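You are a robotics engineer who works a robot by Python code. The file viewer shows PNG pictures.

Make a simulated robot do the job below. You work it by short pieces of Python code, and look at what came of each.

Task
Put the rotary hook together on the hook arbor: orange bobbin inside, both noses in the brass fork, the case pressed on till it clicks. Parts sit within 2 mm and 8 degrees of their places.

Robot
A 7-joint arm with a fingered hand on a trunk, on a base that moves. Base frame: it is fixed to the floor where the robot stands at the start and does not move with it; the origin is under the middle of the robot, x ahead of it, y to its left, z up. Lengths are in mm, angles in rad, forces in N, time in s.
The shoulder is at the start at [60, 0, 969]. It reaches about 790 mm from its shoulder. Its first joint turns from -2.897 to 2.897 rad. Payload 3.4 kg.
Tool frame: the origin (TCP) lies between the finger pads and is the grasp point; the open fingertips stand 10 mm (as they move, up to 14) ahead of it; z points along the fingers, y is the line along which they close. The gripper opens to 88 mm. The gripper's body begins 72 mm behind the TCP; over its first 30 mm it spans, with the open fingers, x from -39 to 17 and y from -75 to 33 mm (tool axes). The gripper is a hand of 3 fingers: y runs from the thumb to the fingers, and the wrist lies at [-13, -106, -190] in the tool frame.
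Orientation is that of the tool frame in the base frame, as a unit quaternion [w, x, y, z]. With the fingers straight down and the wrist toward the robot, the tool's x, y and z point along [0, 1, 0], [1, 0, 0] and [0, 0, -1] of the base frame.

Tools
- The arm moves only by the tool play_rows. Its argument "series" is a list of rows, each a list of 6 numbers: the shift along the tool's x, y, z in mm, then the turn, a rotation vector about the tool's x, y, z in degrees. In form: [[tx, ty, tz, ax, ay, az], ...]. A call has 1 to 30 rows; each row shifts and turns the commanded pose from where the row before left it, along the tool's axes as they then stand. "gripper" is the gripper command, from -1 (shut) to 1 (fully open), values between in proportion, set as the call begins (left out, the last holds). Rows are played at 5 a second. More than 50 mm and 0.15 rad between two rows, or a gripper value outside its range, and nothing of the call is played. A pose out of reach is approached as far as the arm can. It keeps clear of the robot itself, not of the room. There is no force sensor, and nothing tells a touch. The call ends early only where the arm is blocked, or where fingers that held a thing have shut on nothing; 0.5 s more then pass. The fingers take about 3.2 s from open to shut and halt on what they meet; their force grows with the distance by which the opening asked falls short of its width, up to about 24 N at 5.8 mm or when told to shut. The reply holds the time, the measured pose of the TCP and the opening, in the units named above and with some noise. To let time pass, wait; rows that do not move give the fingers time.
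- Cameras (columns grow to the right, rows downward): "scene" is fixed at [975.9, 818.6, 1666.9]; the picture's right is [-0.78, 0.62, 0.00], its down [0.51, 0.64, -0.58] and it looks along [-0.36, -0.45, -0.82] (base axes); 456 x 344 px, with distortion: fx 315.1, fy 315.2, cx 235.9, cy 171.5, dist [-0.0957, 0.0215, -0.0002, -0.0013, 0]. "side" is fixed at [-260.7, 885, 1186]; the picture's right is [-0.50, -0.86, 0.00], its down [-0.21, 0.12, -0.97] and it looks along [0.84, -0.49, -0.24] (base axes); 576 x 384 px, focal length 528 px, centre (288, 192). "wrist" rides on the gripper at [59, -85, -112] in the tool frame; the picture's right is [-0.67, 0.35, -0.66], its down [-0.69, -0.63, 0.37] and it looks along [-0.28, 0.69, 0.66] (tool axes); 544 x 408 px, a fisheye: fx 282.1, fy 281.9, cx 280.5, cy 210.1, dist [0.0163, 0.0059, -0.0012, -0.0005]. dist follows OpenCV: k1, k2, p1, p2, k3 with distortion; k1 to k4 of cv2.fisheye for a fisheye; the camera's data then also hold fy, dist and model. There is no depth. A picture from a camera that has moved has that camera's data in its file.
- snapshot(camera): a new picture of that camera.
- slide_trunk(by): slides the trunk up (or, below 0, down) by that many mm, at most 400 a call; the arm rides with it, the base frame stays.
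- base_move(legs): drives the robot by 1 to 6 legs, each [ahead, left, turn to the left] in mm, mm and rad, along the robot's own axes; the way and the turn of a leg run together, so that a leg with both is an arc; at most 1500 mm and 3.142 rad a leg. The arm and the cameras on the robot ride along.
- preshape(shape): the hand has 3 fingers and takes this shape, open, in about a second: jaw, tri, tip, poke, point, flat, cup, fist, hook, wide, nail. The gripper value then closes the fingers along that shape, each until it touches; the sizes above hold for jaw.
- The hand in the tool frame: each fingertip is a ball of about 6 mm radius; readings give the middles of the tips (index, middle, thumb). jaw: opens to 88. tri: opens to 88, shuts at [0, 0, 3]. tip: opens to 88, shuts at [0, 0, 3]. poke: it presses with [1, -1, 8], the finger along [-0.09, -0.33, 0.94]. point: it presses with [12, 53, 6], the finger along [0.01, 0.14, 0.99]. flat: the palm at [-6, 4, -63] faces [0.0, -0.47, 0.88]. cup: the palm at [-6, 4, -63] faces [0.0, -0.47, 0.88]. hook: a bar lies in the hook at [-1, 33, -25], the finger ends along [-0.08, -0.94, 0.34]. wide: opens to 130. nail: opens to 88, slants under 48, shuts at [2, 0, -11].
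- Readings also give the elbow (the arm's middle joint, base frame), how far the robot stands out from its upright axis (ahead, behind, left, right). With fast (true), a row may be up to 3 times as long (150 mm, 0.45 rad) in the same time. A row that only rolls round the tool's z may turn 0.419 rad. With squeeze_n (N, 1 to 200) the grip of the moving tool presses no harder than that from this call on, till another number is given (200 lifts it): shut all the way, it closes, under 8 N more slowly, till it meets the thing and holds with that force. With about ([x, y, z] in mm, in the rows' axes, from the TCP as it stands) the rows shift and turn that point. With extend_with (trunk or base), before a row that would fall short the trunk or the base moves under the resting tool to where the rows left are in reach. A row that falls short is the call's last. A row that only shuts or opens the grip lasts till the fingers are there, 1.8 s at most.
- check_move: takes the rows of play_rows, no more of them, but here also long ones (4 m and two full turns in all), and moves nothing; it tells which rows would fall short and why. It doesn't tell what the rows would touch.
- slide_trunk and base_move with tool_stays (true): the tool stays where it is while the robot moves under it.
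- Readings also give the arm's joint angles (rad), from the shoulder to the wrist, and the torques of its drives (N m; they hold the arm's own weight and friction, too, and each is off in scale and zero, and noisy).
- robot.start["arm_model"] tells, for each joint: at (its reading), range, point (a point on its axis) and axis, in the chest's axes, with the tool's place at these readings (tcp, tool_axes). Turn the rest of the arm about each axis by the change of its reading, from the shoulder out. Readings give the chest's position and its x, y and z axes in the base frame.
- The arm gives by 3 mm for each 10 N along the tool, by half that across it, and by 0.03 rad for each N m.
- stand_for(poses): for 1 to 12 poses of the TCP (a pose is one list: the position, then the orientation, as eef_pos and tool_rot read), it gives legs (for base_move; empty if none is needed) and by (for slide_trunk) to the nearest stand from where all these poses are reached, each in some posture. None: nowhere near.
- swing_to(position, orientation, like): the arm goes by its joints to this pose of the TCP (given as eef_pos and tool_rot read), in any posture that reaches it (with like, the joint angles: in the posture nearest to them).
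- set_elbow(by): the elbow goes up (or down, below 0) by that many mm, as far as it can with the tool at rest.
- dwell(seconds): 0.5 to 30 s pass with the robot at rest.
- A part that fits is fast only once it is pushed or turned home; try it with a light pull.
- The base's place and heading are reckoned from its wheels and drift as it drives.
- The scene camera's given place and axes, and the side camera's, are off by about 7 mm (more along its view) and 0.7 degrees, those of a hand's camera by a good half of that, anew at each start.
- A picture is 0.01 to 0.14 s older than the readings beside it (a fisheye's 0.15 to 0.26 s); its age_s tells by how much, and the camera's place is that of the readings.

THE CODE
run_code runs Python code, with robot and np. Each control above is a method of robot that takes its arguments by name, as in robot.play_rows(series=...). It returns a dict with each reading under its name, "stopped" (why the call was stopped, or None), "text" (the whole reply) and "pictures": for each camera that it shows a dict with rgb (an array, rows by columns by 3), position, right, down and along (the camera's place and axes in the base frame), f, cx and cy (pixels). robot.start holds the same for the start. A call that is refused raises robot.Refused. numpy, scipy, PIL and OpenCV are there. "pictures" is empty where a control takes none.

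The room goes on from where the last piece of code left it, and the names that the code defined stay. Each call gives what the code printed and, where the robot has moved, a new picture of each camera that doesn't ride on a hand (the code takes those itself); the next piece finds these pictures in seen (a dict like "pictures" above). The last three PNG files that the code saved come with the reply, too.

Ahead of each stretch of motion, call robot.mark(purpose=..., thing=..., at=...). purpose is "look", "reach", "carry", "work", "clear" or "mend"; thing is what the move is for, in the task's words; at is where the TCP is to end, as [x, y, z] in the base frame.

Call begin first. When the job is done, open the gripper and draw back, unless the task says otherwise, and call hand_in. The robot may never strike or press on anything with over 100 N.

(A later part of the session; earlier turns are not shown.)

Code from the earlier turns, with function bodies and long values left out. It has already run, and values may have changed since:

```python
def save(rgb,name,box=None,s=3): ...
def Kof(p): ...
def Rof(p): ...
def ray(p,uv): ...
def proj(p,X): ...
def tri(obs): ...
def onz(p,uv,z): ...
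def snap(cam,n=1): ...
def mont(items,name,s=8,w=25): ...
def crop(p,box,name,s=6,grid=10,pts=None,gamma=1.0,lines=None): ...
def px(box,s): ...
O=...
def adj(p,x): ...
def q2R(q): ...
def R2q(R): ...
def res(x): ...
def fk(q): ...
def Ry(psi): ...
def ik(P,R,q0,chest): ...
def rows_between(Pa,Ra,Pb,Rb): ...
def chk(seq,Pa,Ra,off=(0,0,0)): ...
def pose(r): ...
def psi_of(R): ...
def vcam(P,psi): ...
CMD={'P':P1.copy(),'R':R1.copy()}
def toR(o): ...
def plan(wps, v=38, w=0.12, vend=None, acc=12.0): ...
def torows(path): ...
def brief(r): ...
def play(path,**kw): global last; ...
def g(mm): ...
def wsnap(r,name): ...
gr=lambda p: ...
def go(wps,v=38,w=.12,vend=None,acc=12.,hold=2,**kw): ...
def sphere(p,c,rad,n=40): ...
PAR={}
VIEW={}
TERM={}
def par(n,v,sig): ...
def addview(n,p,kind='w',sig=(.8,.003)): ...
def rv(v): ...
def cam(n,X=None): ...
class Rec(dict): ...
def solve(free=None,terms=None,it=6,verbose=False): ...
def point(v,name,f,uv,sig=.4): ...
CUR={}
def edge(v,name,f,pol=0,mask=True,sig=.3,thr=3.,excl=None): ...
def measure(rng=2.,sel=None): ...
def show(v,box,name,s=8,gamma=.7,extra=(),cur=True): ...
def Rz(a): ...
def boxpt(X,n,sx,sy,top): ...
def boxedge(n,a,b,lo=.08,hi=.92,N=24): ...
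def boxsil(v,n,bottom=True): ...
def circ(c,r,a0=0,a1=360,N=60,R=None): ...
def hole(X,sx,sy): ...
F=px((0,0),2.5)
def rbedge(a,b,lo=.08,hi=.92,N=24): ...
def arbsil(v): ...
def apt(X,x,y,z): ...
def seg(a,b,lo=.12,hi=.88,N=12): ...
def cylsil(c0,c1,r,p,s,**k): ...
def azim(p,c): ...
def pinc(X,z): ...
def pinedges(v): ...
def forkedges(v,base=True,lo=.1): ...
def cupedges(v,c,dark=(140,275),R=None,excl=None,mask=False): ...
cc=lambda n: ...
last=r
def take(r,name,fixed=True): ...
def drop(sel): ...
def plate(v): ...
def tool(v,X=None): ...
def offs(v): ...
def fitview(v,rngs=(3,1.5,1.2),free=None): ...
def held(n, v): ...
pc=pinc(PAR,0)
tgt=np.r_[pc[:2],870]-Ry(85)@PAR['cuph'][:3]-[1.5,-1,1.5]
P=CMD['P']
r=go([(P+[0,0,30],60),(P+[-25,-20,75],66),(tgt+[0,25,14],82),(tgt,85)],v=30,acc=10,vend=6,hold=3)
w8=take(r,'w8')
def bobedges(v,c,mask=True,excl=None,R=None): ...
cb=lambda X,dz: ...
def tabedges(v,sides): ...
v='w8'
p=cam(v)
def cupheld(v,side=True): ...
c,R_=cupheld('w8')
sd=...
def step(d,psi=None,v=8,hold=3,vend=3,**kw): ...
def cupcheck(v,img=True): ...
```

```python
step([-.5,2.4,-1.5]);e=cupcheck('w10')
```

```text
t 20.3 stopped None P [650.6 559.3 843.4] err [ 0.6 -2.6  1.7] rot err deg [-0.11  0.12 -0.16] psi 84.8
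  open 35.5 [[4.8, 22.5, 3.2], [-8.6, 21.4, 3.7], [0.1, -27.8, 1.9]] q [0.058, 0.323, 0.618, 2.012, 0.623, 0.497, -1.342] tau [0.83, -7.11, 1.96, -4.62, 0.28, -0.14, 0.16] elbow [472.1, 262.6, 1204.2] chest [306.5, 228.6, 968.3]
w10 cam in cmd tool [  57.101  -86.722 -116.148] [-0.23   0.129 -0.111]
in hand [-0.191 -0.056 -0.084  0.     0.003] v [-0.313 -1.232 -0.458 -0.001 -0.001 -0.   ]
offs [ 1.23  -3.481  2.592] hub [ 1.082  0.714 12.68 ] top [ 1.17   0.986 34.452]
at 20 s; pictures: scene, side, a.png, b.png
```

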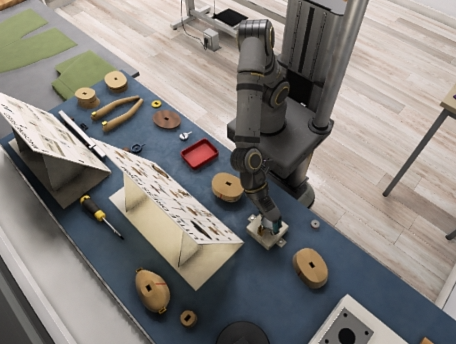

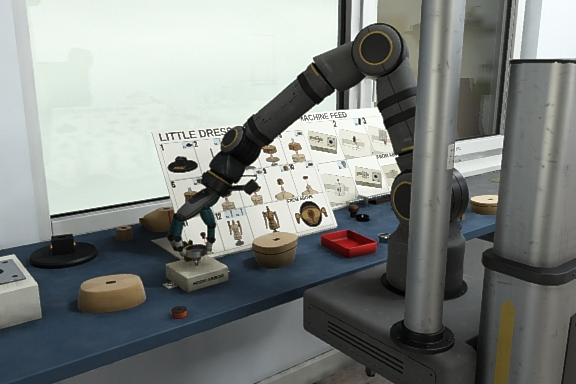

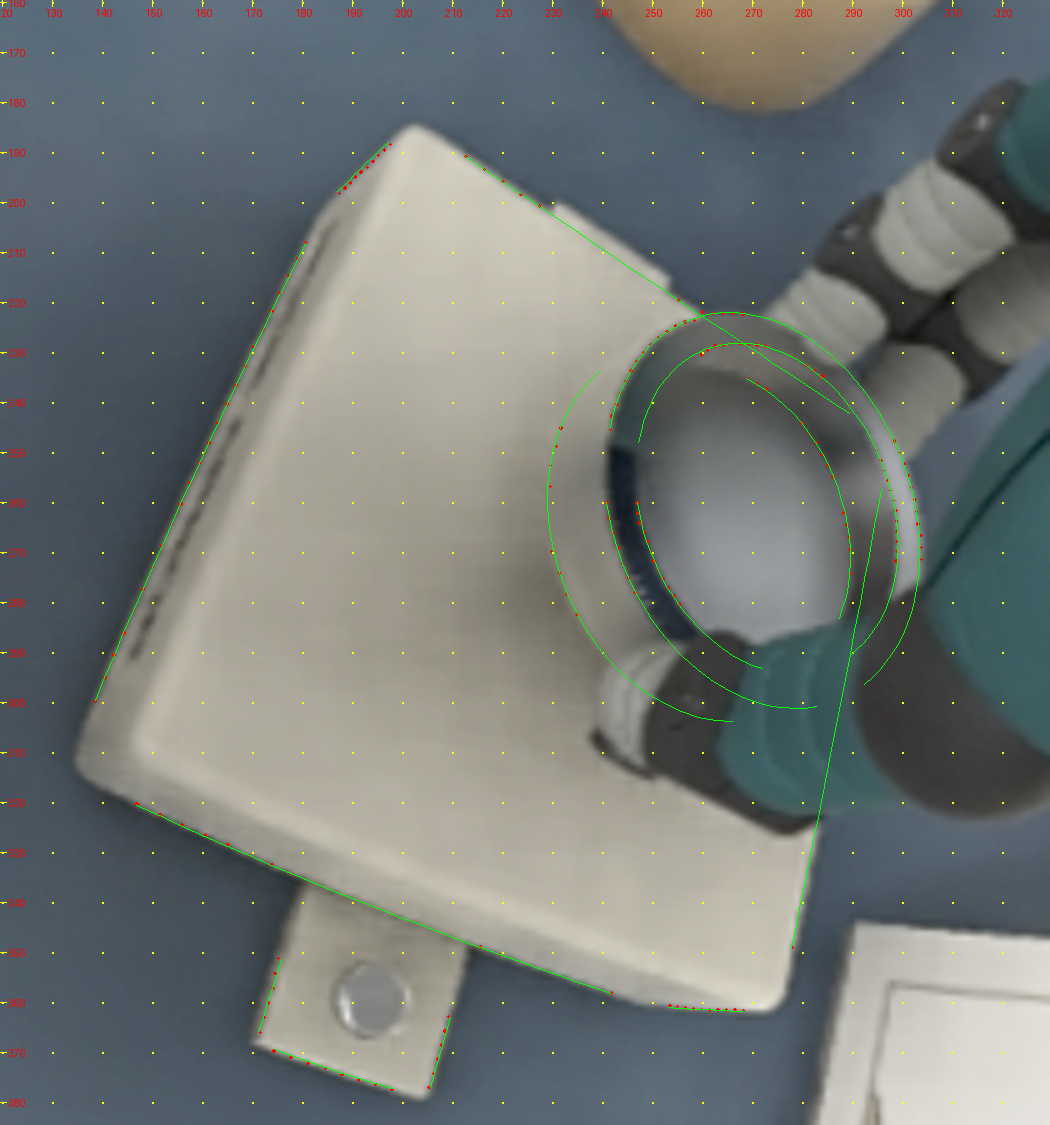

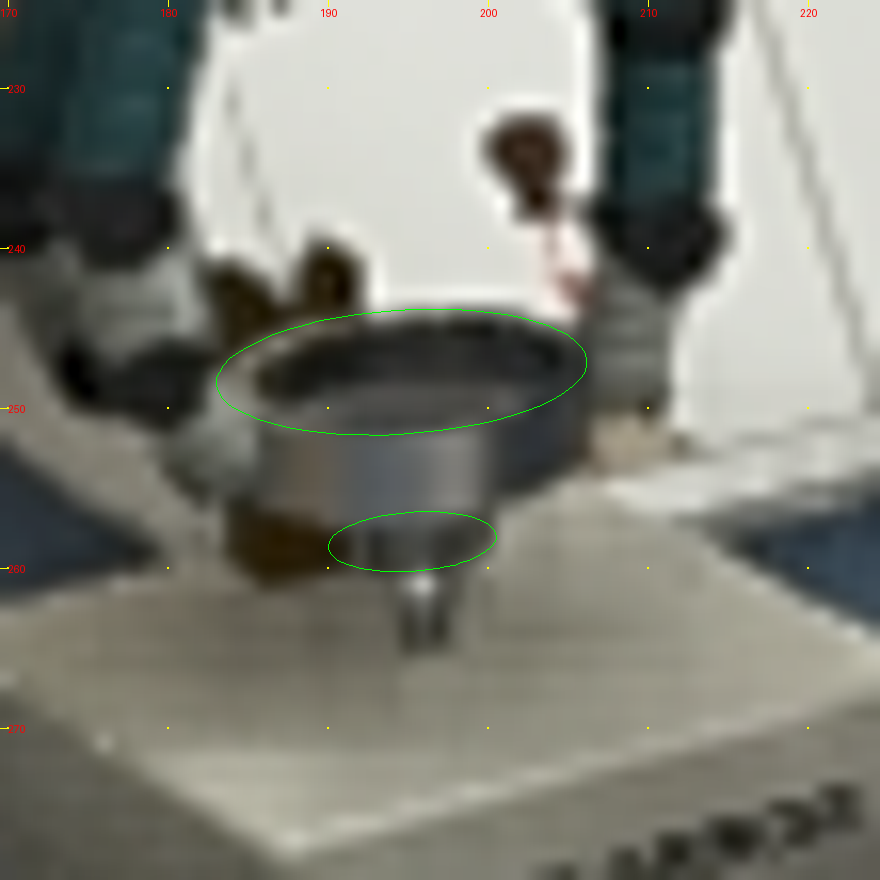

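```python
step([-.6,-.4,-5.5],v=2.5);e=cupcheck('w11')
```

```text
t 21.6 stopped None P [651.8 559.  837.1] err [ 2.4 -2.5  0.9] rot err deg [-0.11  0.12 -0.16] psi 84.8
  open 35.5 [[4.8, 22.5, 3.2], [-8.6, 21.4, 3.7], [0.1, -27.8, 1.9]] q [0.061, 0.339, 0.621, 2.018, 0.627, 0.482, -1.356] tau [0.93, -7.36, 1.91, -4.68, 0.16, -0.18, 0.12] elbow [477.5, 266.9, 1206.2] chest [306.5, 228.6, 968.3]
w11 cam in cmd tool [  57.331  -87.545 -114.948] [-0.232  0.213 -0.081]
in hand [-0.058 -0.228 -0.486  0.003  0.037] v [ 0.578 -0.712  0.54  -0.    -0.001 -0.001]
offs [ 1.73  -3.698  2.381] hub [ 0.081 -0.039  7.387] top [ 0.925  0.21  29.143]
at 22 s; pictures: scene, side, a.png, b.png
```

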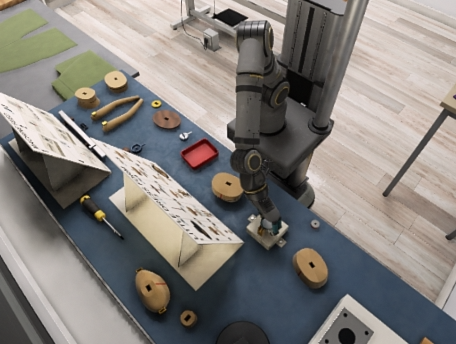

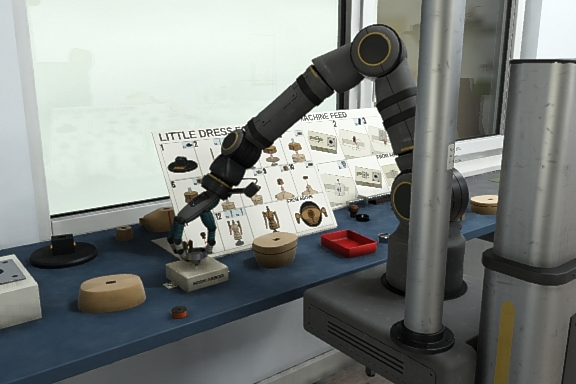

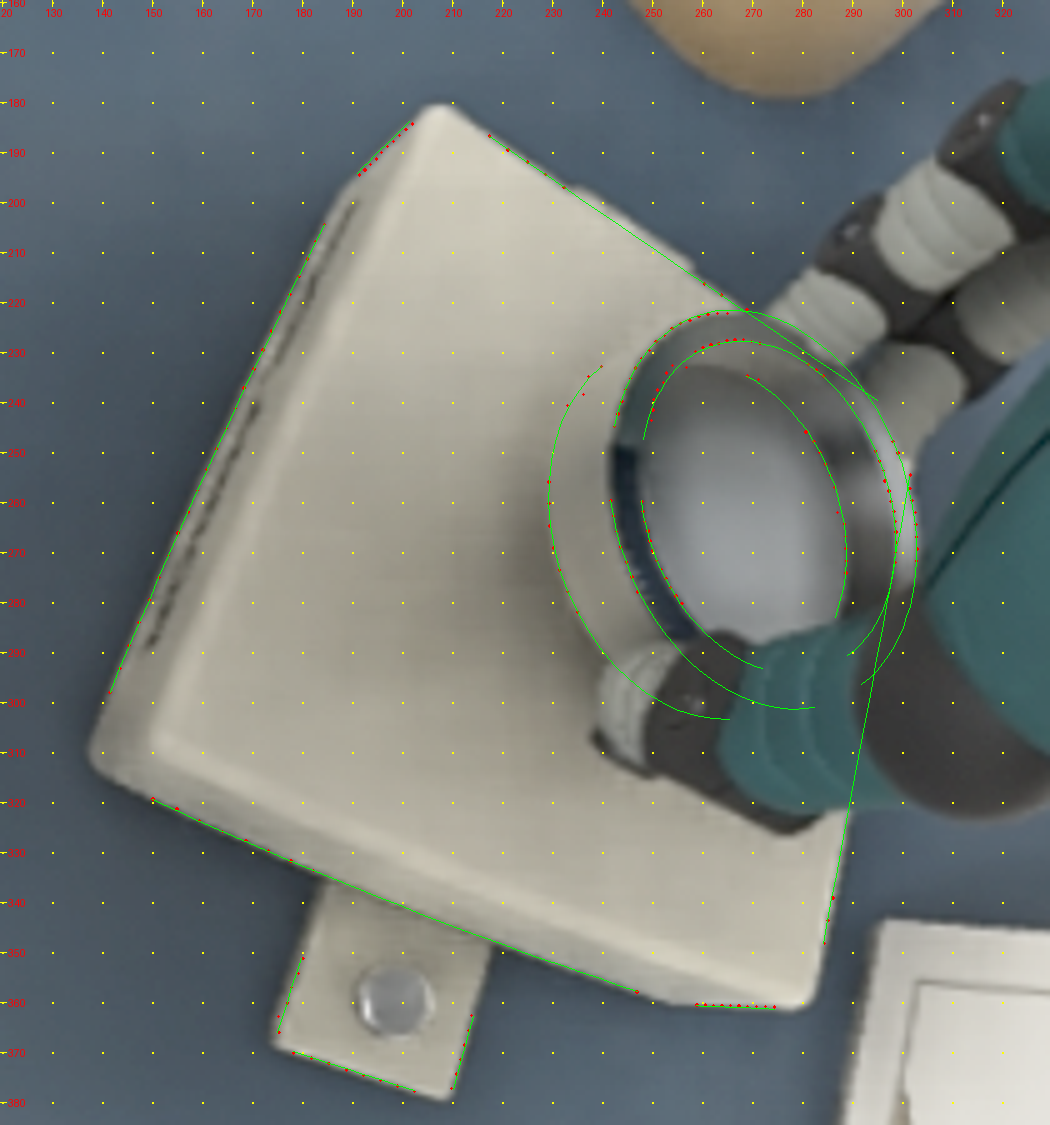

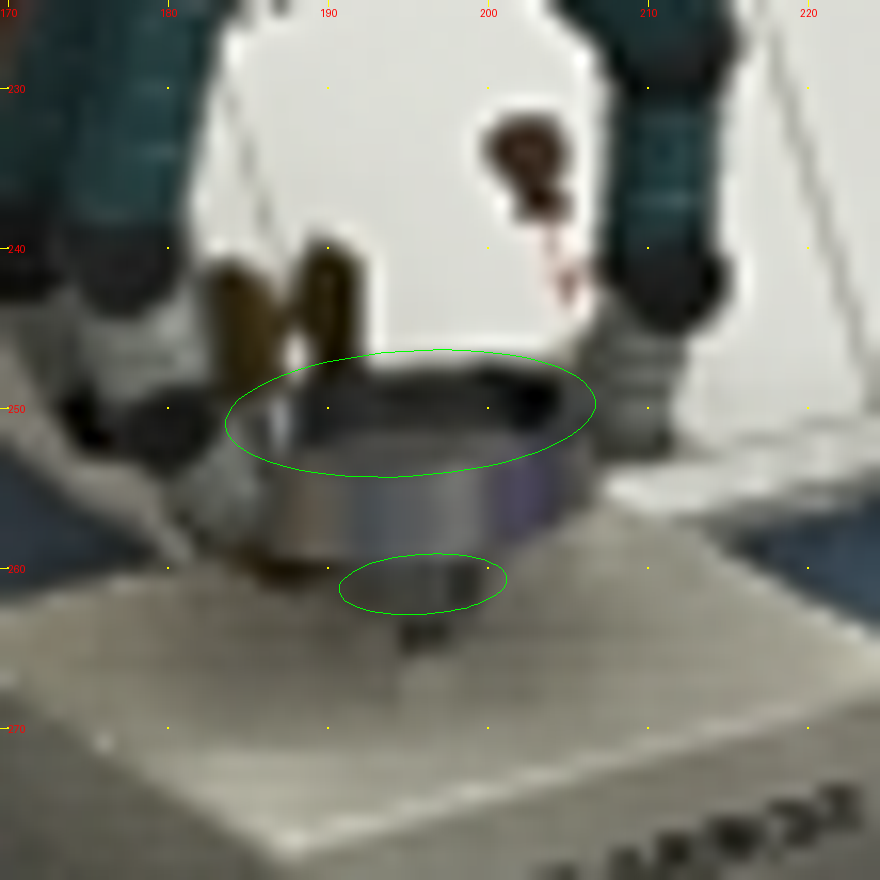

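```python
P=CMD['P'];r=go([(P+[-.9,-.1,-2],85),(P+[-1.,-.1,-8.3],85)],v=2.5,acc=2,vend=2,hold=3);e=cupcheck('w12')
```

```text
t 23.1 stopped None P [649.  559.9 831. ] err [ 0.6 -1.5  3.1] rot err deg [-0.11  0.   -0.27] psi 84.7
  open 36.0 [[4.7, 21.1, 2.4], [-9.8, 20.0, 2.9], [-1.3, -28.5, 1.8]] q [0.065, 0.354, 0.628, 2.03, 0.637, 0.454, -1.375] tau [0.66, -6.0, 1.91, -1.66, -0.04, 0.33, 0.1] elbow [481.4, 264.8, 1203.3] chest [307.1, 229.6, 968.0]
w12 cam in cmd tool [  58.409  -87.84  -116.348] [-0.105  0.052 -0.24 ]
in hand [-0.711 -0.322 -1.06  -0.007 -0.   ] v [ 0.824 -0.239  0.08  -0.001  0.     0.   ]
offs [ 1.172 -3.339  3.555] hub [0.02  0.256 0.817] top [ 0.005  0.313 22.591]
at 23 s; pictures: scene, side, a.png, b.png
```

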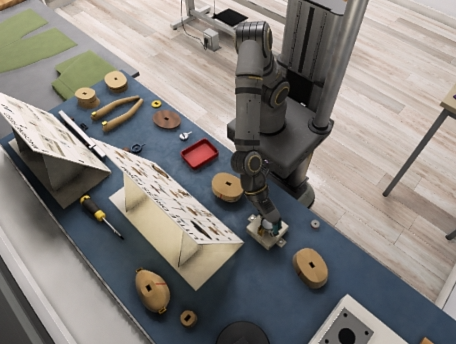

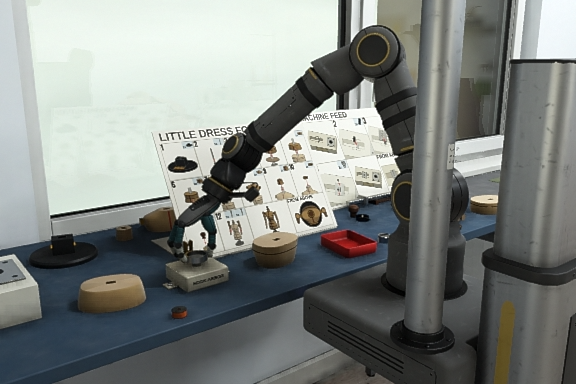

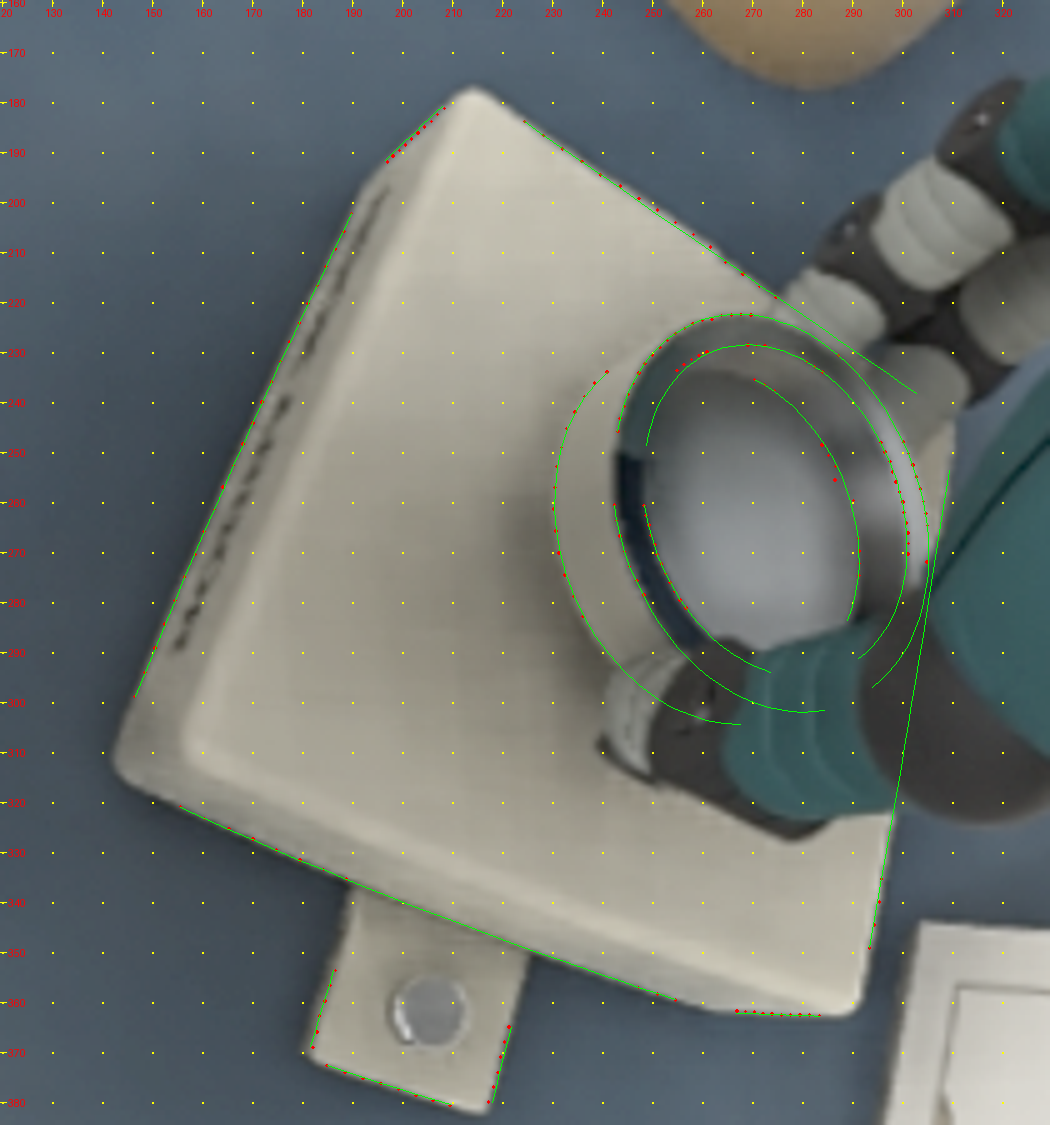

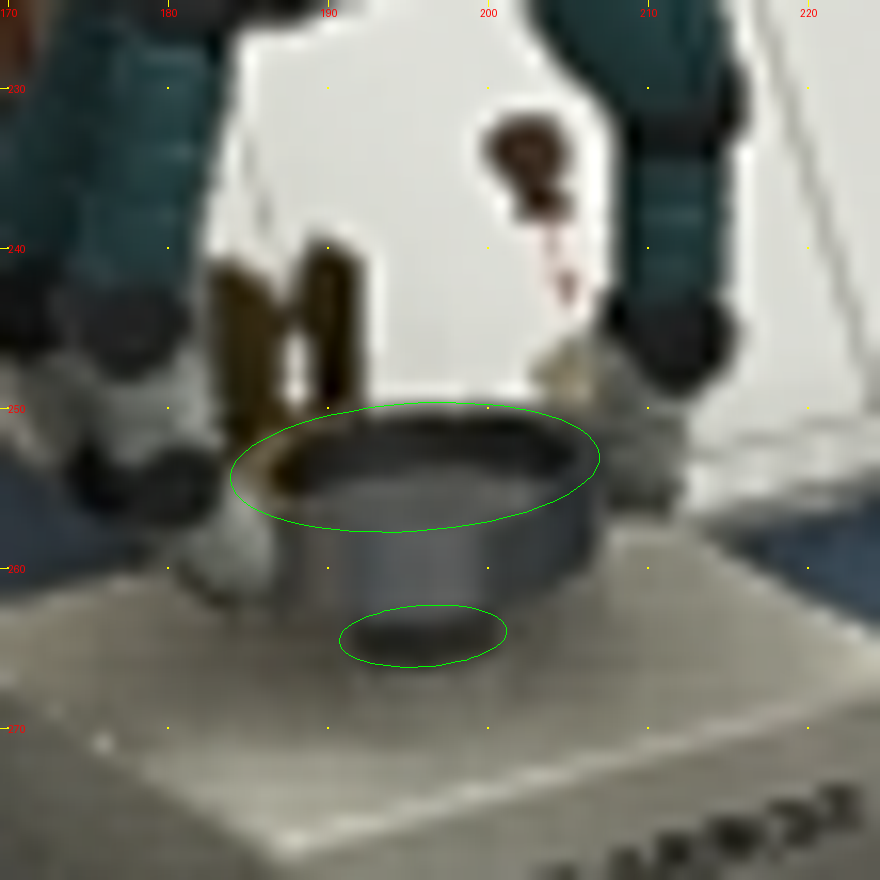

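```python
P=CMD['P'].copy()
robot.mark(purpose='clear',thing='rotary hook',at=[float(P[0]),float(P[1]),880])
r=play([(P,CMD['R'])],gripper=g(53))
robot.mark(purpose='reach',thing='hook basket with nose',at=[800,32,850])
wps=[(P+[0,0,35],85),((655,500,895),85),((700,270,905),83),((775,60,885),82),((800,32,850),82)]
print(robot.check_move(series=torows(plan(wps,v=45)))['text'])
r=go(wps,v=45,hold=3)
w13=take(r,'w13');save(w13['rgb'],'a.png',None,2.5)
u=proj(cam('w13'),PAR['p_post']).astype(int);crop(w13,(u[0]-55,u[1]-45,u[0]+45,u[1]+45),'b.png',11,gamma=.45)
crop(cam('sdw13'),(160,225,235,295),'c.png',12,gamma=.7,lines=[proj(cam('sdw13'),circ(pinc(PAR,22),22))])
```

```text
t 24.4 stopped None P [648.4 559.1 827.9] err [-0.  -2.3  0. ] rot err deg [-0.11  0.12 -0.16] psi 84.8
  open 51.9 [[4.6, 31.4, 3.0], [-8.7, 32.0, 2.7], [0.1, -33.8, 1.9]] q [0.065, 0.356, 0.628, 2.033, 0.637, 0.452, -1.377] tau [1.18, -7.36, 2.13, -4.5, 0.17, -0.09, 0.16] elbow [481.9, 263.9, 1205.6] chest [307.2, 229.7, 967.9]
every row is in reach
fingertips at the last pose, as now bent (base frame): [[800.0, 62.0, 848.0], [813.0, 60.0, 848.0], [795.0, -4.0, 849.0]]
t 29.0 stopped None P [800.5  31.  850.4] err [ 0.5 -1.   0.4] rot err deg [ 0.    0.   -0.14] psi 81.9
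  open 52.2 [[4.6, 31.4, 3.0], [-8.7, 32.0, 2.7], [0.1, -33.8, 1.9]] q [0.794, 0.906, 0.049, 0.976, 0.527, 1.587, -2.126] tau [0.22, -12.71, 1.24, -4.3, 0.38, 0.12, 0.18] elbow [546.8, 101.0, 1103.6] chest [307.4, 229.0, 967.1]
w13 cam in cmd tool [  59.467  -87.023 -113.9  ] [-0.015  0.12  -0.094]
at 29 s; pictures: scene, side, a.png, b.png, c.png
```

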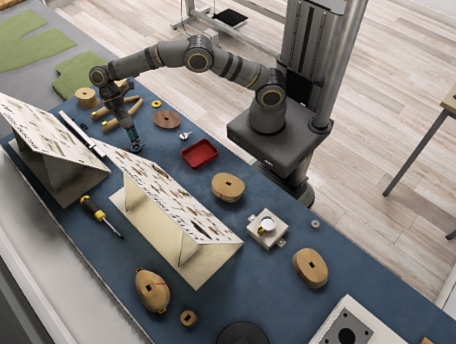

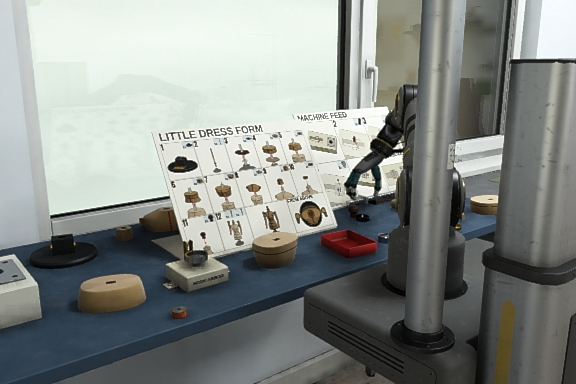

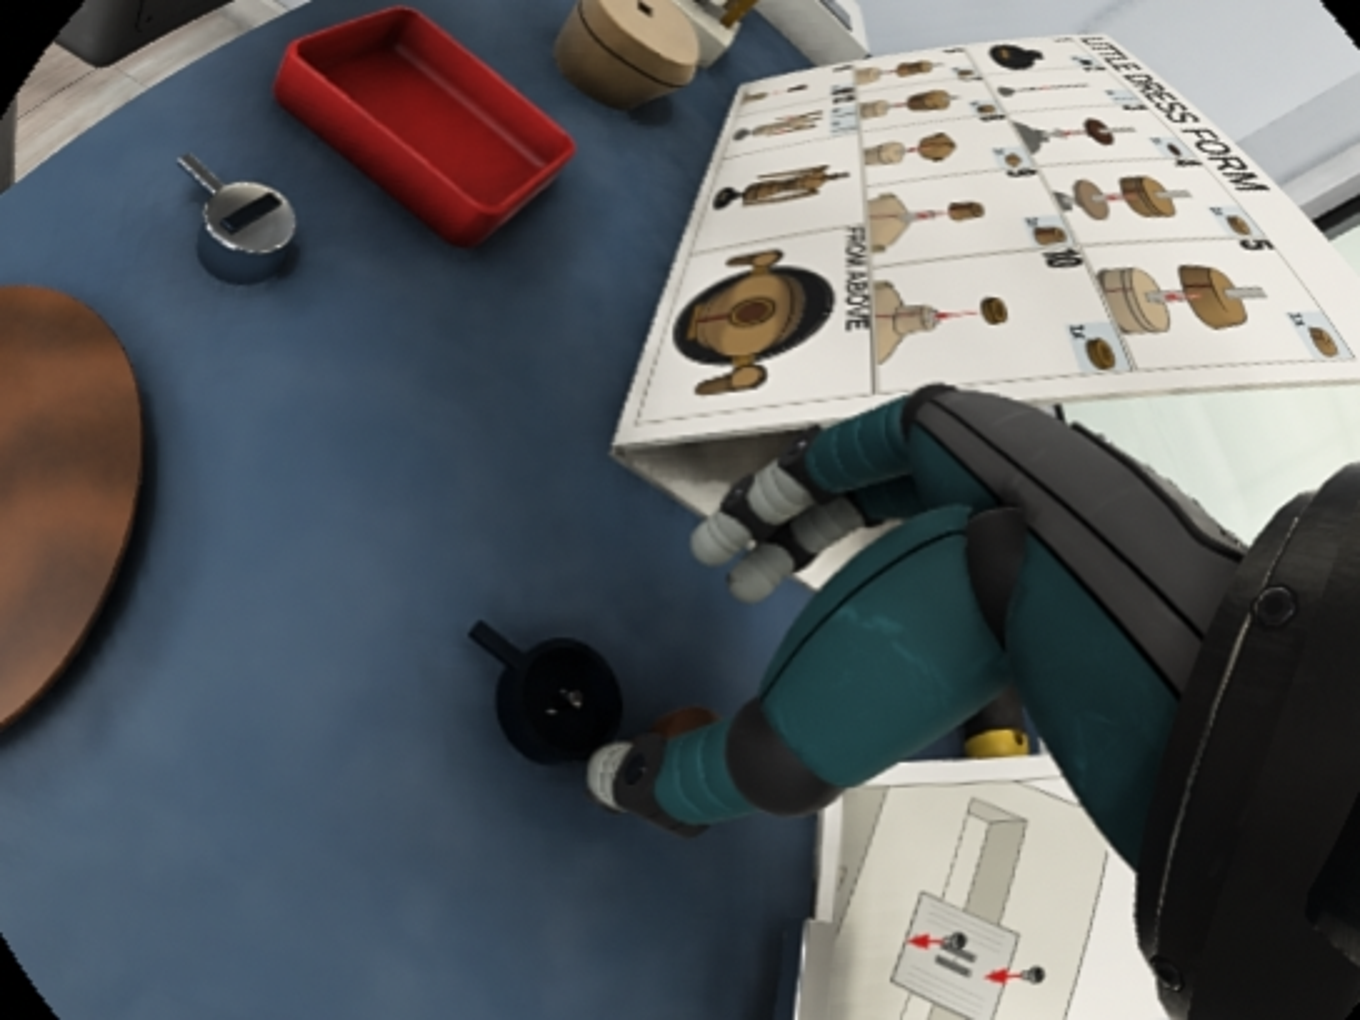

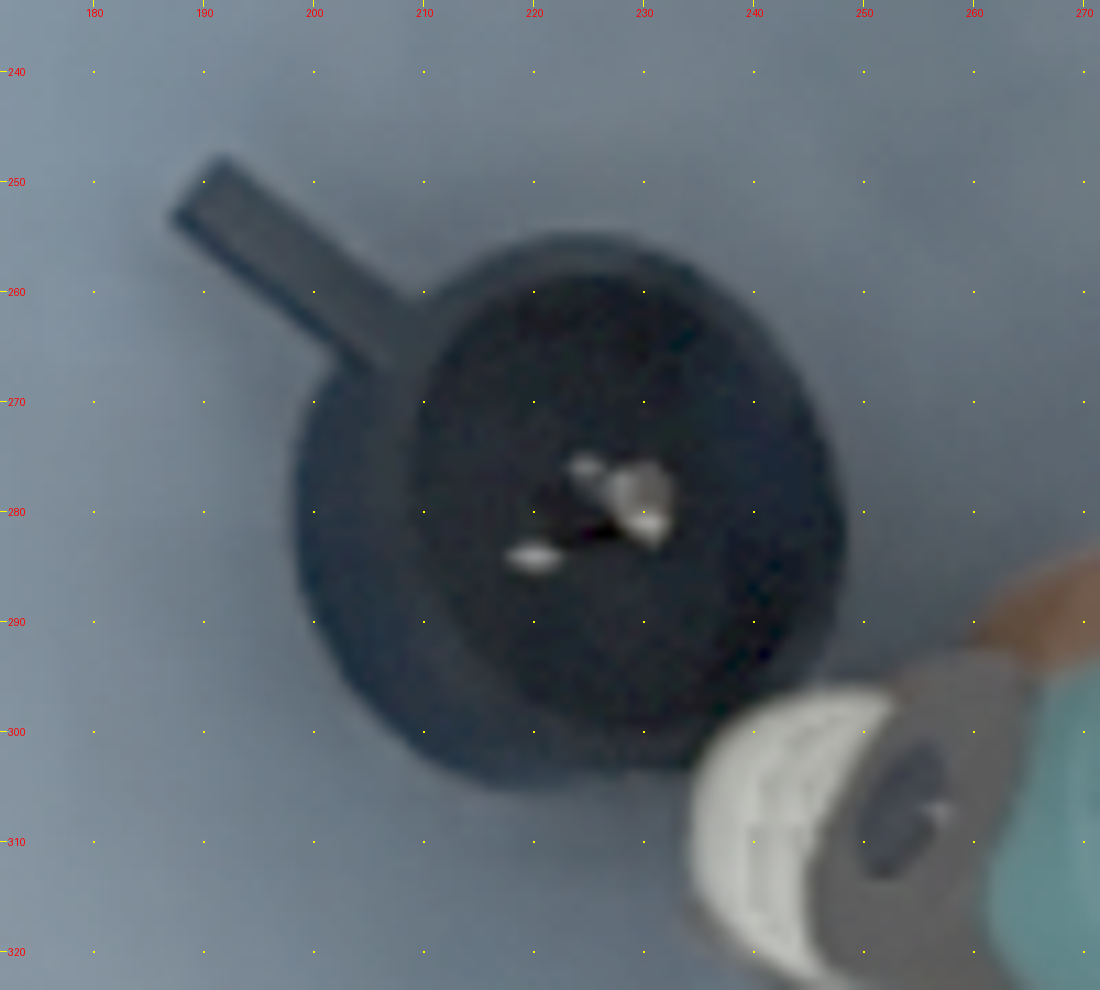

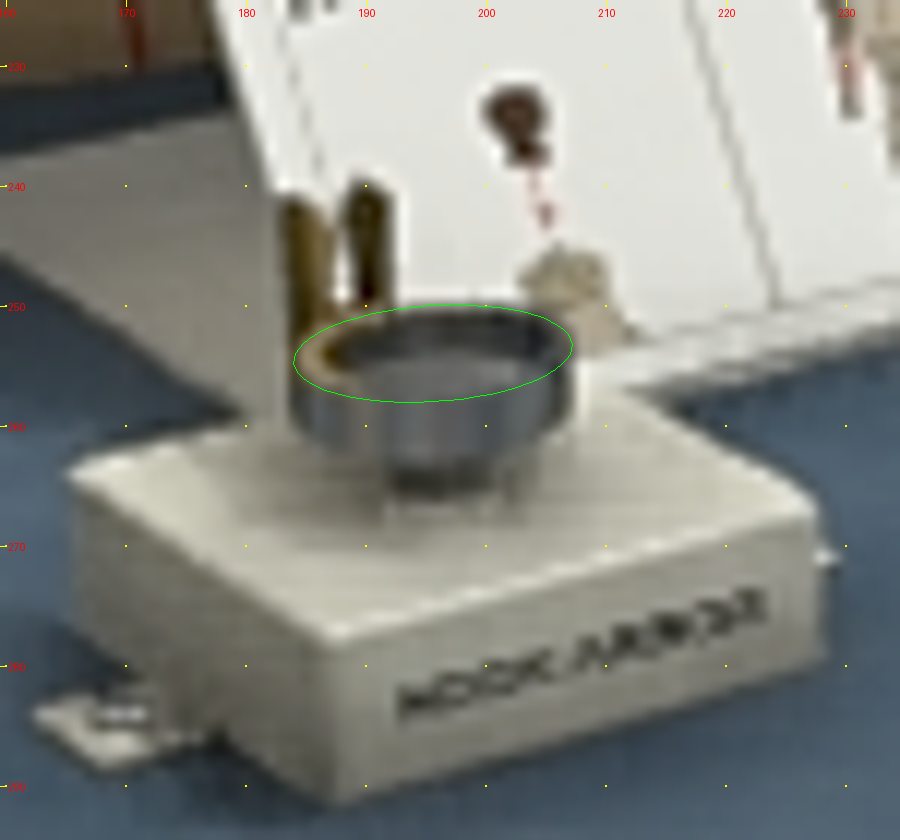

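```python
# generic part frames: fr(X)->(top centre, R) with local z up and local x along the nose
def ontable(n,h): return lambda X:(np.r_[X[n][:2],X['zt'][0]+h(X)],Rz(X[n][2]))
FL=np.diag([1.,-1,-1])
def inhand(n,v):
    def fr(X):
        P,R=tool(v,X);return P+R@X[n][:3],R@rv([X[n][3],X[n][4],0])@FL@Rz(X[n][5])
    return fr
def L2W(fr,X,q): c,R=fr(X);return c+np.array(q,float)@R.T
def locam(fr,v): c,R=fr(PAR);return R.T@(cam(v)['position']-c)
def nosed(v,fr,d,tag,mask=True,excl=None,inner=True,bottom=True,thr=2.5):
    lc=locam(fr,v);az=np.degrees(np.arctan2(lc[1],lc[0]));k=dict(mask=mask,thr=thr)
    p=cam(v);sc_=p['f']/np.linalg.norm(lc);ex=list(excl or []);exn=ex+[tuple(proj(p,L2W(fr,PAR,[PAR[d][0]+j,0,-1])))+(4.5*sc_,) for j in(0,4,8)]
    edge(v,tag+'o',lambda X,p:L2W(fr,X,circ([0,0,0],X[d][0],az+90,az+270,36)),excl=exn,**k)
    if bottom: edge(v,tag+'b',lambda X,p:L2W(fr,X,circ([0,0,-X[d][2]],X[d][0],az-85,az+85,30)),excl=exn,sig=.4,**k)
    for s_ in(-1,1): edge(v,tag+f's{s_}',lambda X,p,s_=s_:cylsil(L2W(fr,X,[0,0,0]),L2W(fr,X,[0,0,-X[d][2]*(1 if bottom else .3)]),X[d][0],p,s_,N=5),excl=exn,**k)
    if inner: edge(v,tag+'i',lambda X,p:L2W(fr,X,circ([0,0,0],X[d][1],N=50)),excl=ex,mask=mask,thr=1.2,sig=.4)
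    for s_ in(-1,1):
        dn=float(lc[1]*s_>2);edge(v,tag+f'n{s_}',lambda X,p,s_=s_,dn=dn:L2W(fr,X,seg(np.array([X[d][0]+2,s_*X[d][4],-dn*X[d][5]-X[d][6]]),np.array([X[d][3],s_*X[d][4],-dn*X[d][5]-X[d][6]]))),excl=ex,**k)
    dn=float(lc[0]>35);edge(v,tag+'ne',lambda X,p:L2W(fr,X,seg(np.array([X[d][3],-X[d][4],-dn*X[d][5]-X[d][6]]),np.array([X[d][3],X[d][4],-dn*X[d][5]-X[d][6]]),.2,.8,4)),excl=ex,**k)
par('bkd',[17.8,15,12,35,2.2,2,0],[.3,1.5,3,3,.6,.7,.05]);par('post',[3],3)
v='w13';p=cam(v);Z=px((172,234),11)
c=onz(p,(226.5,279),794.5);t=onz(p,(189.5,250.5),794.5);print(c,t,np.linalg.norm(t-c),np.degrees(np.arctan2(*(t-c)[1::-1])))
par('bk0',[c[0],c[1],np.arctan2(*(t-c)[1::-1])],[5,5,.1]);fb0=ontable('bk0',lambda X:X['bkd'][2])
nosed(v,fb0,'bkd','bk',excl=[(246,306,13)])
point(v,'postt',lambda X:L2W(fb0,X,[0,0,X['post'][0]]),(230.3,278.4),.5)
for n,uv in[('wood1',F(645,8)),('b1TL',F(1095,33))]: point(v,n,lambda X,n=n:X['p_'+n],uv,.8)
par('csd',[14.5,14,14,35,2.2,2,0],[.6,1,3,3,.6,.7,1]);c=onz(p,F(249,216),797);t=onz(p,F(184,157),797);print(c,t)
par('cs0',[c[0],c[1],np.arctan2(*(t-c)[1::-1])],[5,5,.1]);fc0=ontable('cs0',lambda X:X['csd'][2]);nosed(v,fc0,'csd','cs',inner=False)
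drop(lambda k:k[1] in('case','post'))
point('sc0','case',lambda X:fc0(X)[0],O['case']['sc'],.5);point('sd0','case',lambda X:fc0(X)[0],O['case']['sd'],.5)
point('sc0','post',lambda X:fb0(X)[0],O['post']['sc'],.5);point('sd0','post',lambda X:fb0(X)[0],O['post']['sd'],.7)
for rng in(3,2,1.2): measure(rng,lambda k:k[0]==v);sd=solve(it=3)
for k in['he','zt','bkd','bk0','post','csd','cs0','v_w13']: print(k,PAR[k],sd[k])
show(v,(172,234,272,324),'a.png',11,.45);show(v,(55,45,135,125),'b.png',12,.7)
```

```text
[803.616  33.143 794.5  ] [770.555  35.742 794.5  ] 33.16268925371817 175.5049506458505
[641.76   96.122 797.   ] [609.305  97.414 797.   ]
he [-1.223  1.58  -0.541  0.004  0.004  0.   ] [0.408 0.467 0.605 0.001 0.001 0.002]
zt [781.847] [0.541]
bkd [17.897 15.155 11.83  34.11   2.658  2.27   0.001] [0.121 0.097 0.354 0.279 0.177 0.651 0.05 ]
bk0 [804.2    33.883   3.072] [0.969 0.909 0.008]
post [3.362] [0.642]
csd [14.822 14.    15.46  34.281  0.472  1.371  1.561] [0.117 1.    0.326 0.833 0.276 0.612 0.675]
cs0 [642.029  95.827   3.121] [0.989 1.005 0.022]
v_w13 [-0.135 -0.063  0.012  0.     0.001  0.   ] [0.723 0.728 0.705 0.002 0.003 0.002]
at 29 s; pictures: a.png, b.png
```

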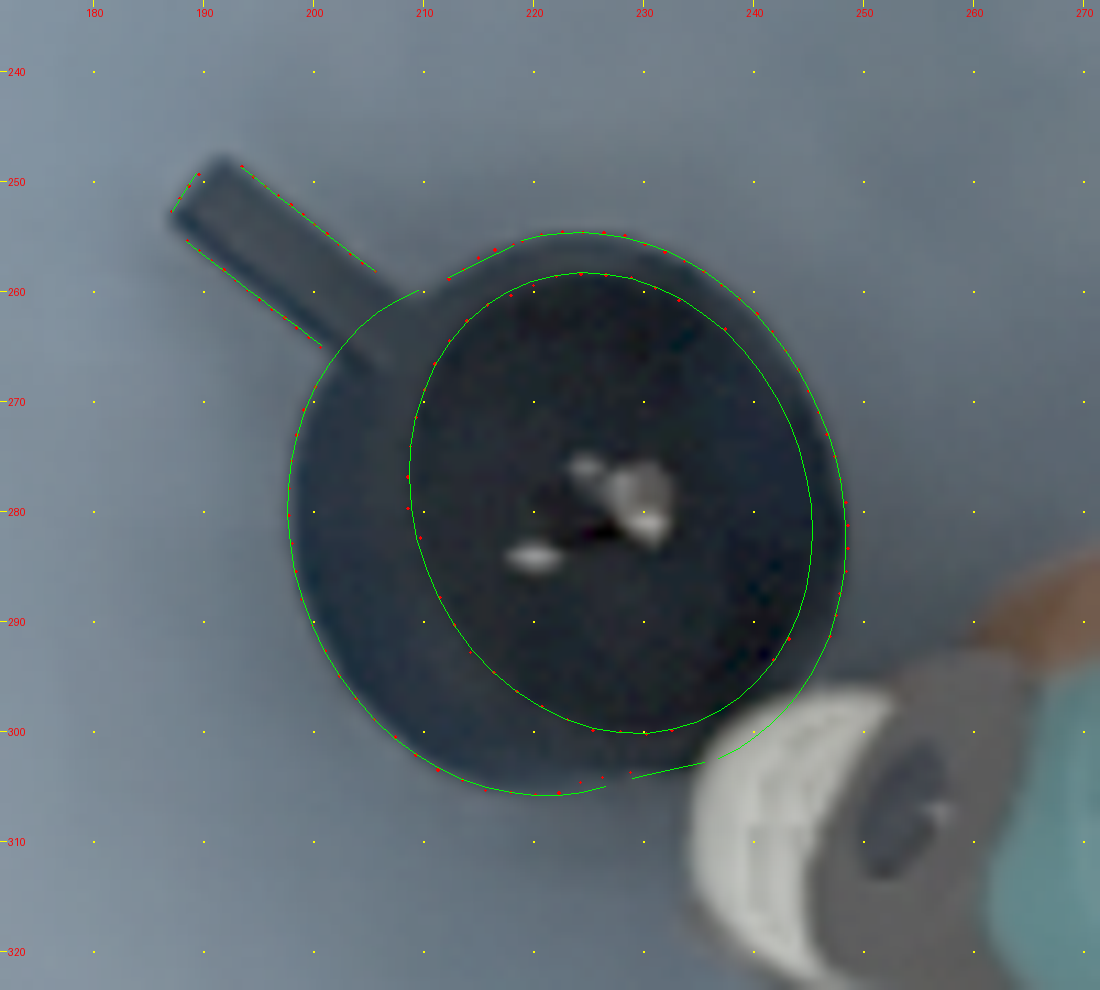

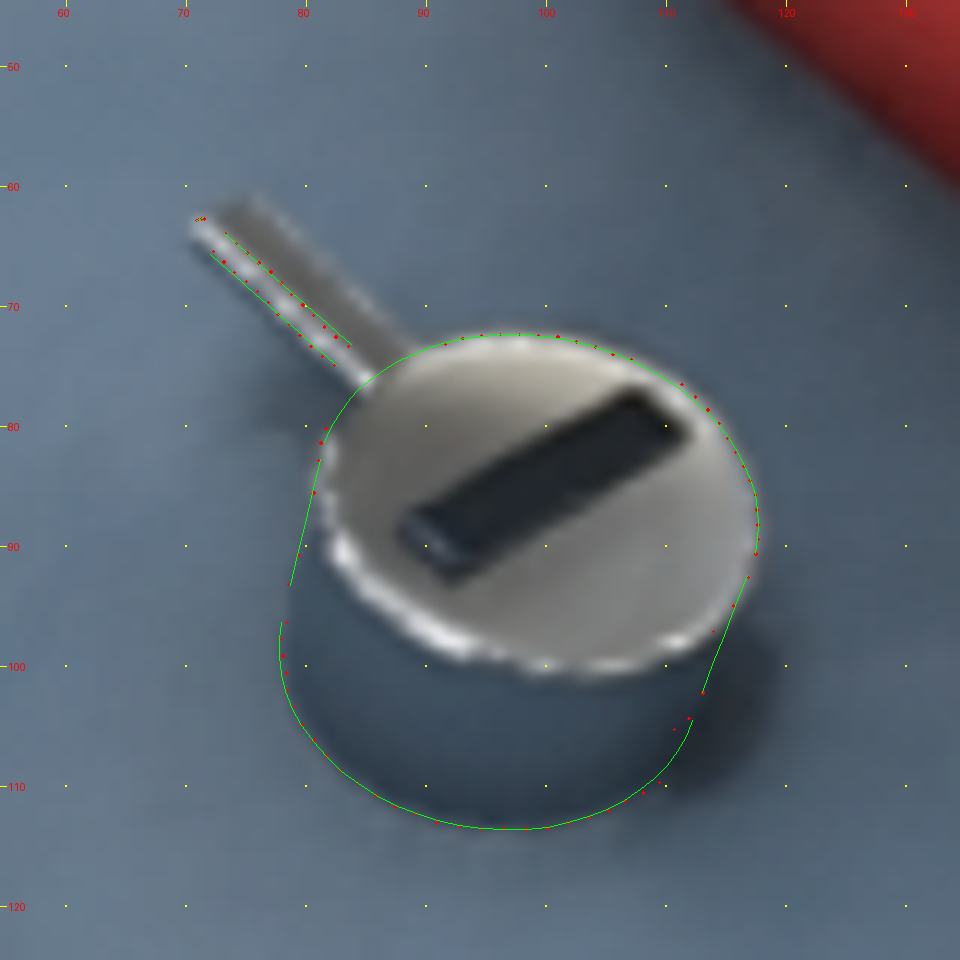

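```python
drop(lambda k:k[0]=='w13' and k[1][:3]=='csn');PAR['csd'][4:]=[2.5,2,0];PAR['cs0'][2]=3.07
print(PAR['cuph'],offs('w13'))
G0=np.r_[PAR['cuph'][:2]+[-.3,.3],-.3]
tgt=fb0(PAR)[0]-Ry(86)@G0;print(tgt)
robot.mark(purpose='reach',thing='hook basket with nose',at=[float(v) for v in tgt])
o=offs('w13')
r=go([(tgt-o+[0,0,25],85.5),(tgt-o+[0,0,4],86)],v=18,acc=8,vend=4,gripper=g(47),hold=3)
v='w14';take(r,v)
def tipex(v,rad=7.5):
    P,R=tool(v);p=cam(v);out=[]
    for i,f in enumerate(VIEW[v]['r']['fingertips']):
        for d in([[0,0,0],[0,4,-6],[0,8,-12]] if i<2 else [[0,0,0],[0,0,-8],[0,0,-16],[0,0,-24],[0,0,-32]]):
            c=P+R@(np.array(f)+d+[0,1,-.5]);out.append(tuple(proj(p,c))+((rad+(1.5 if d[2]<-6 else 0))*p['f']/np.linalg.norm(c-p['position']),))
    return out
nosed(v,fb0,'bkd','bk',excl=tipex(v));nosed(v,fc0,'csd','cs',inner=False)
drop(lambda k:k[1][:3]=='csn')
fitview(v,(4,),free=['v_'+v]);sd=fitview(v,(2,1.2))
for k in['bkd','bk0','csd','v_w14']: print(k,PAR[k],sd[k])
P,R=tool(v);print(offs(v),R.T@(fb0(PAR)[0]-P)-G0)
show(v,(190,190,330,330),'a.png',7,.5);save(VIEW[v]['rgb'],'b.png',None,2)
```

```text
[-0.455 -0.474 -1.328  0.006  0.003] [-1.217 -1.772  1.134]
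[803.458  34.109 793.376]
t 30.9 stopped None P [804.9  33.1 798.1] err [ 0.2 -2.8  1.9] rot err deg [0.12 0.11 0.1 ] psi 86.1
  open 46.5 [[4.5, 28.6, 2.8], [-8.9, 29.5, 2.7], [-0.3, -30.3, 2.0]] q [0.782, 1.03, 0.059, 0.932, 0.497, 1.546, -2.206] tau [0.67, -13.9, 1.24, -4.48, 0.33, 0.23, 0.19] elbow [561.5, 93.0, 1072.0] chest [307.4, 229.0, 967.1]
w14 cam in cmd tool [  58.989  -89.313 -114.358] [0.096 0.065 0.059]
bkd [17.896 15.215 11.953 34.02   2.51   2.963  0.008] [0.098 0.081 0.201 0.202 0.152 0.455 0.05 ]
bk0 [804.264  33.498   3.069] [0.78  0.763 0.006]
csd [14.747 14.    15.537 35.     2.2    2.     0.   ] [0.085 1.    0.191 3.    0.6   0.7   1.   ]
v_w14 [0.168 0.412 0.299 0.001 0.003 0.   ] [0.59  0.573 0.504 0.003 0.002 0.002]
[-0.886 -3.171  2.016] [0.316 0.981 4.818]
at 31 s; pictures: scene, side, a.png, b.png
```

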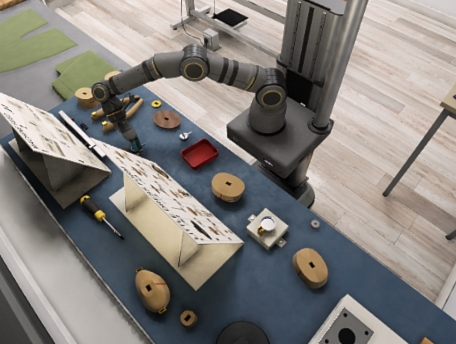

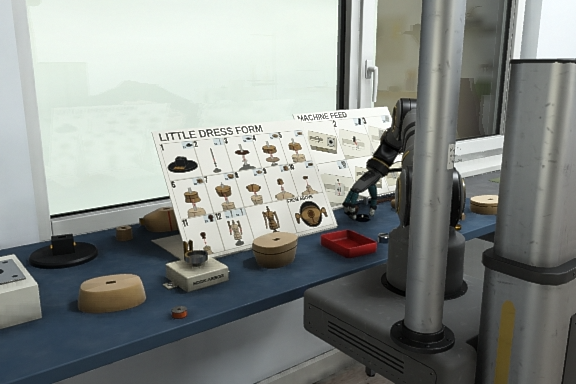

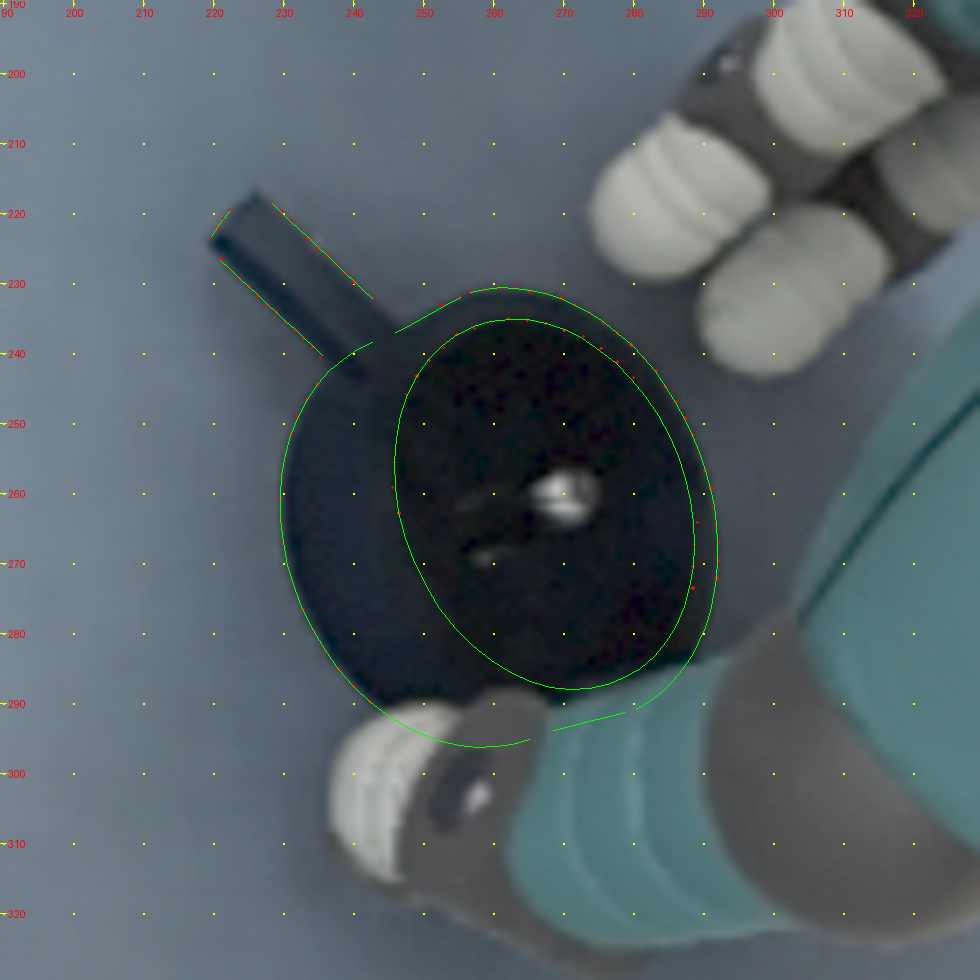

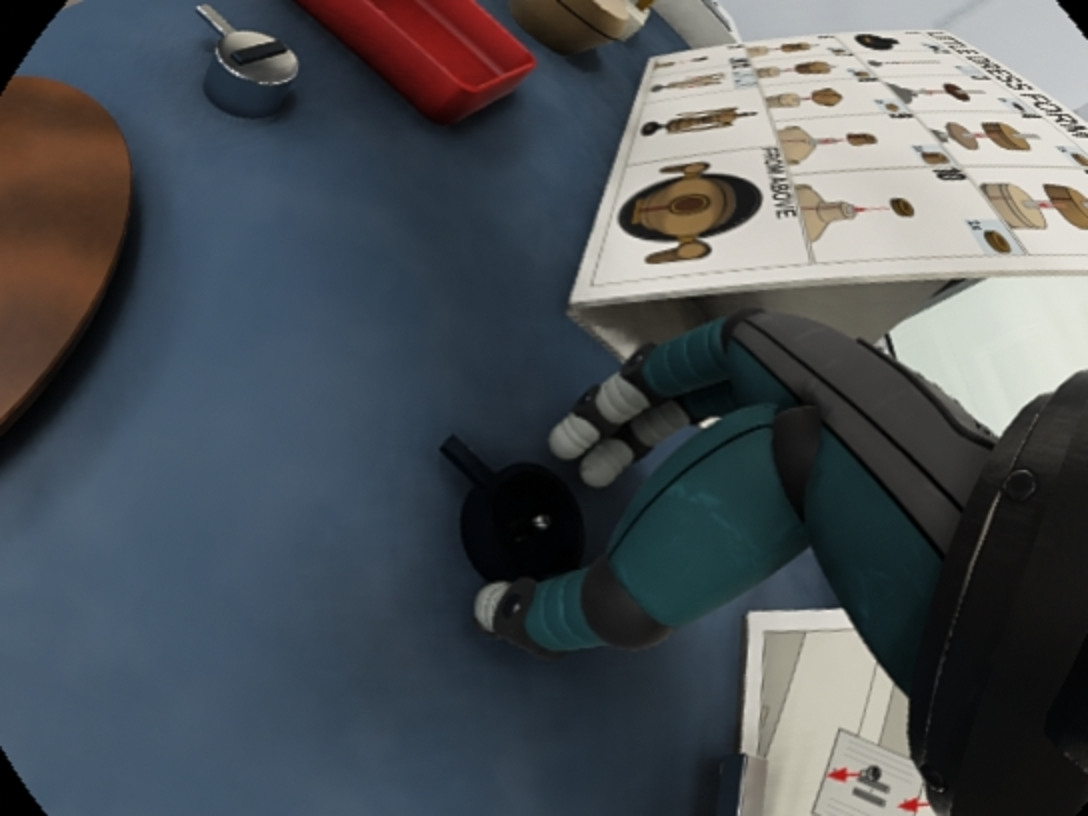

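```python
step(CMD['R']@[.3,1.,5.2],v=4,hold=2)
v='w15';take(last,v);nosed(v,fb0,'bkd','bk',excl=tipex(v));nosed(v,fc0,'csd','cs',inner=False);drop(lambda k:k[1][:3]=='csn')
fitview(v,(4,2,1.2),free=['v_'+v]);P,R=tool(v);e=R.T@(fb0(PAR)[0]-P)-G0;print(offs(v),e)
if abs(e[0])<1.6 and abs(e[1])<2.5 and -1.6<e[2]<.4:
    r=play([(CMD['P'],CMD['R'])]*4,gripper=-1,squeeze_n=8)
    v='w16';take(last,v);par('bkh',np.r_[e+G0,0,0,0],[2,2,1,.05,.05,.1]);fbh=inhand('bkh',v)
    nosed(v,fbh,'bkd','bk',excl=tipex(v));nosed(v,fc0,'csd','cs',inner=False);drop(lambda k:k[1][:3]=='csn')
    sd=fitview(v,(4,2,1.2),free=['v_'+v,'bkh']);print(PAR['bkh'],fbh(PAR)[0],fb0(PAR)[0])
show(v,(190,190,330,330),'a.png',7,.5);crop(cam('sd'+v),(335,190,395,235),'b.png',14,gamma=.6)
```

```text
t 32.0 stopped None P [804.4  35.9 792. ] err [-0. -1.  1.] rot err deg [0.12 0.11 0.1 ] psi 86.1
  open 46.5 [[4.5, 28.6, 2.8], [-8.9, 29.5, 2.7], [-0.3, -30.3, 2.0]] q [0.778, 1.031, 0.061, 0.944, 0.497, 1.531, -2.21] tau [0.84, -12.72, 0.87, -4.42, 0.33, 0.19, 0.16] elbow [561.5, 93.0, 1072.0] chest [307.4, 229.0, 967.1]
w15 cam in cmd tool [  58.151  -87.97  -115.658] [ 0.031  0.115 -0.01 ]
[-0.371 -2.229  2.664] [ 0.486 -0.982  0.264]
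t 34.1 stopped None P [804.4  35.7 791.6] err [-0.  -1.2  0.6] rot err deg [0.12 0.11 0.1 ] psi 86.1
  open 30.3 [[5.3, 19.9, 2.9], [-9.1, 17.1, 3.3], [0.5, -23.0, 1.8]] q [0.778, 1.031, 0.061, 0.944, 0.497, 1.531, -2.211] tau [0.72, -13.5, 1.16, -4.47, 0.33, 0.27, 0.16] elbow [559.9, 94.4, 1072.2] chest [307.4, 229.0, 967.1]
w16 cam in cmd tool [  58.137  -88.169 -115.358] [ 0.03   0.121 -0.009]
[ 0.084  1.458 -0.46   0.005  0.     0.149] [804.307  35.527 794.364] [804.264  33.498 793.741]
at 34 s; pictures: scene, side, a.png, b.png
```

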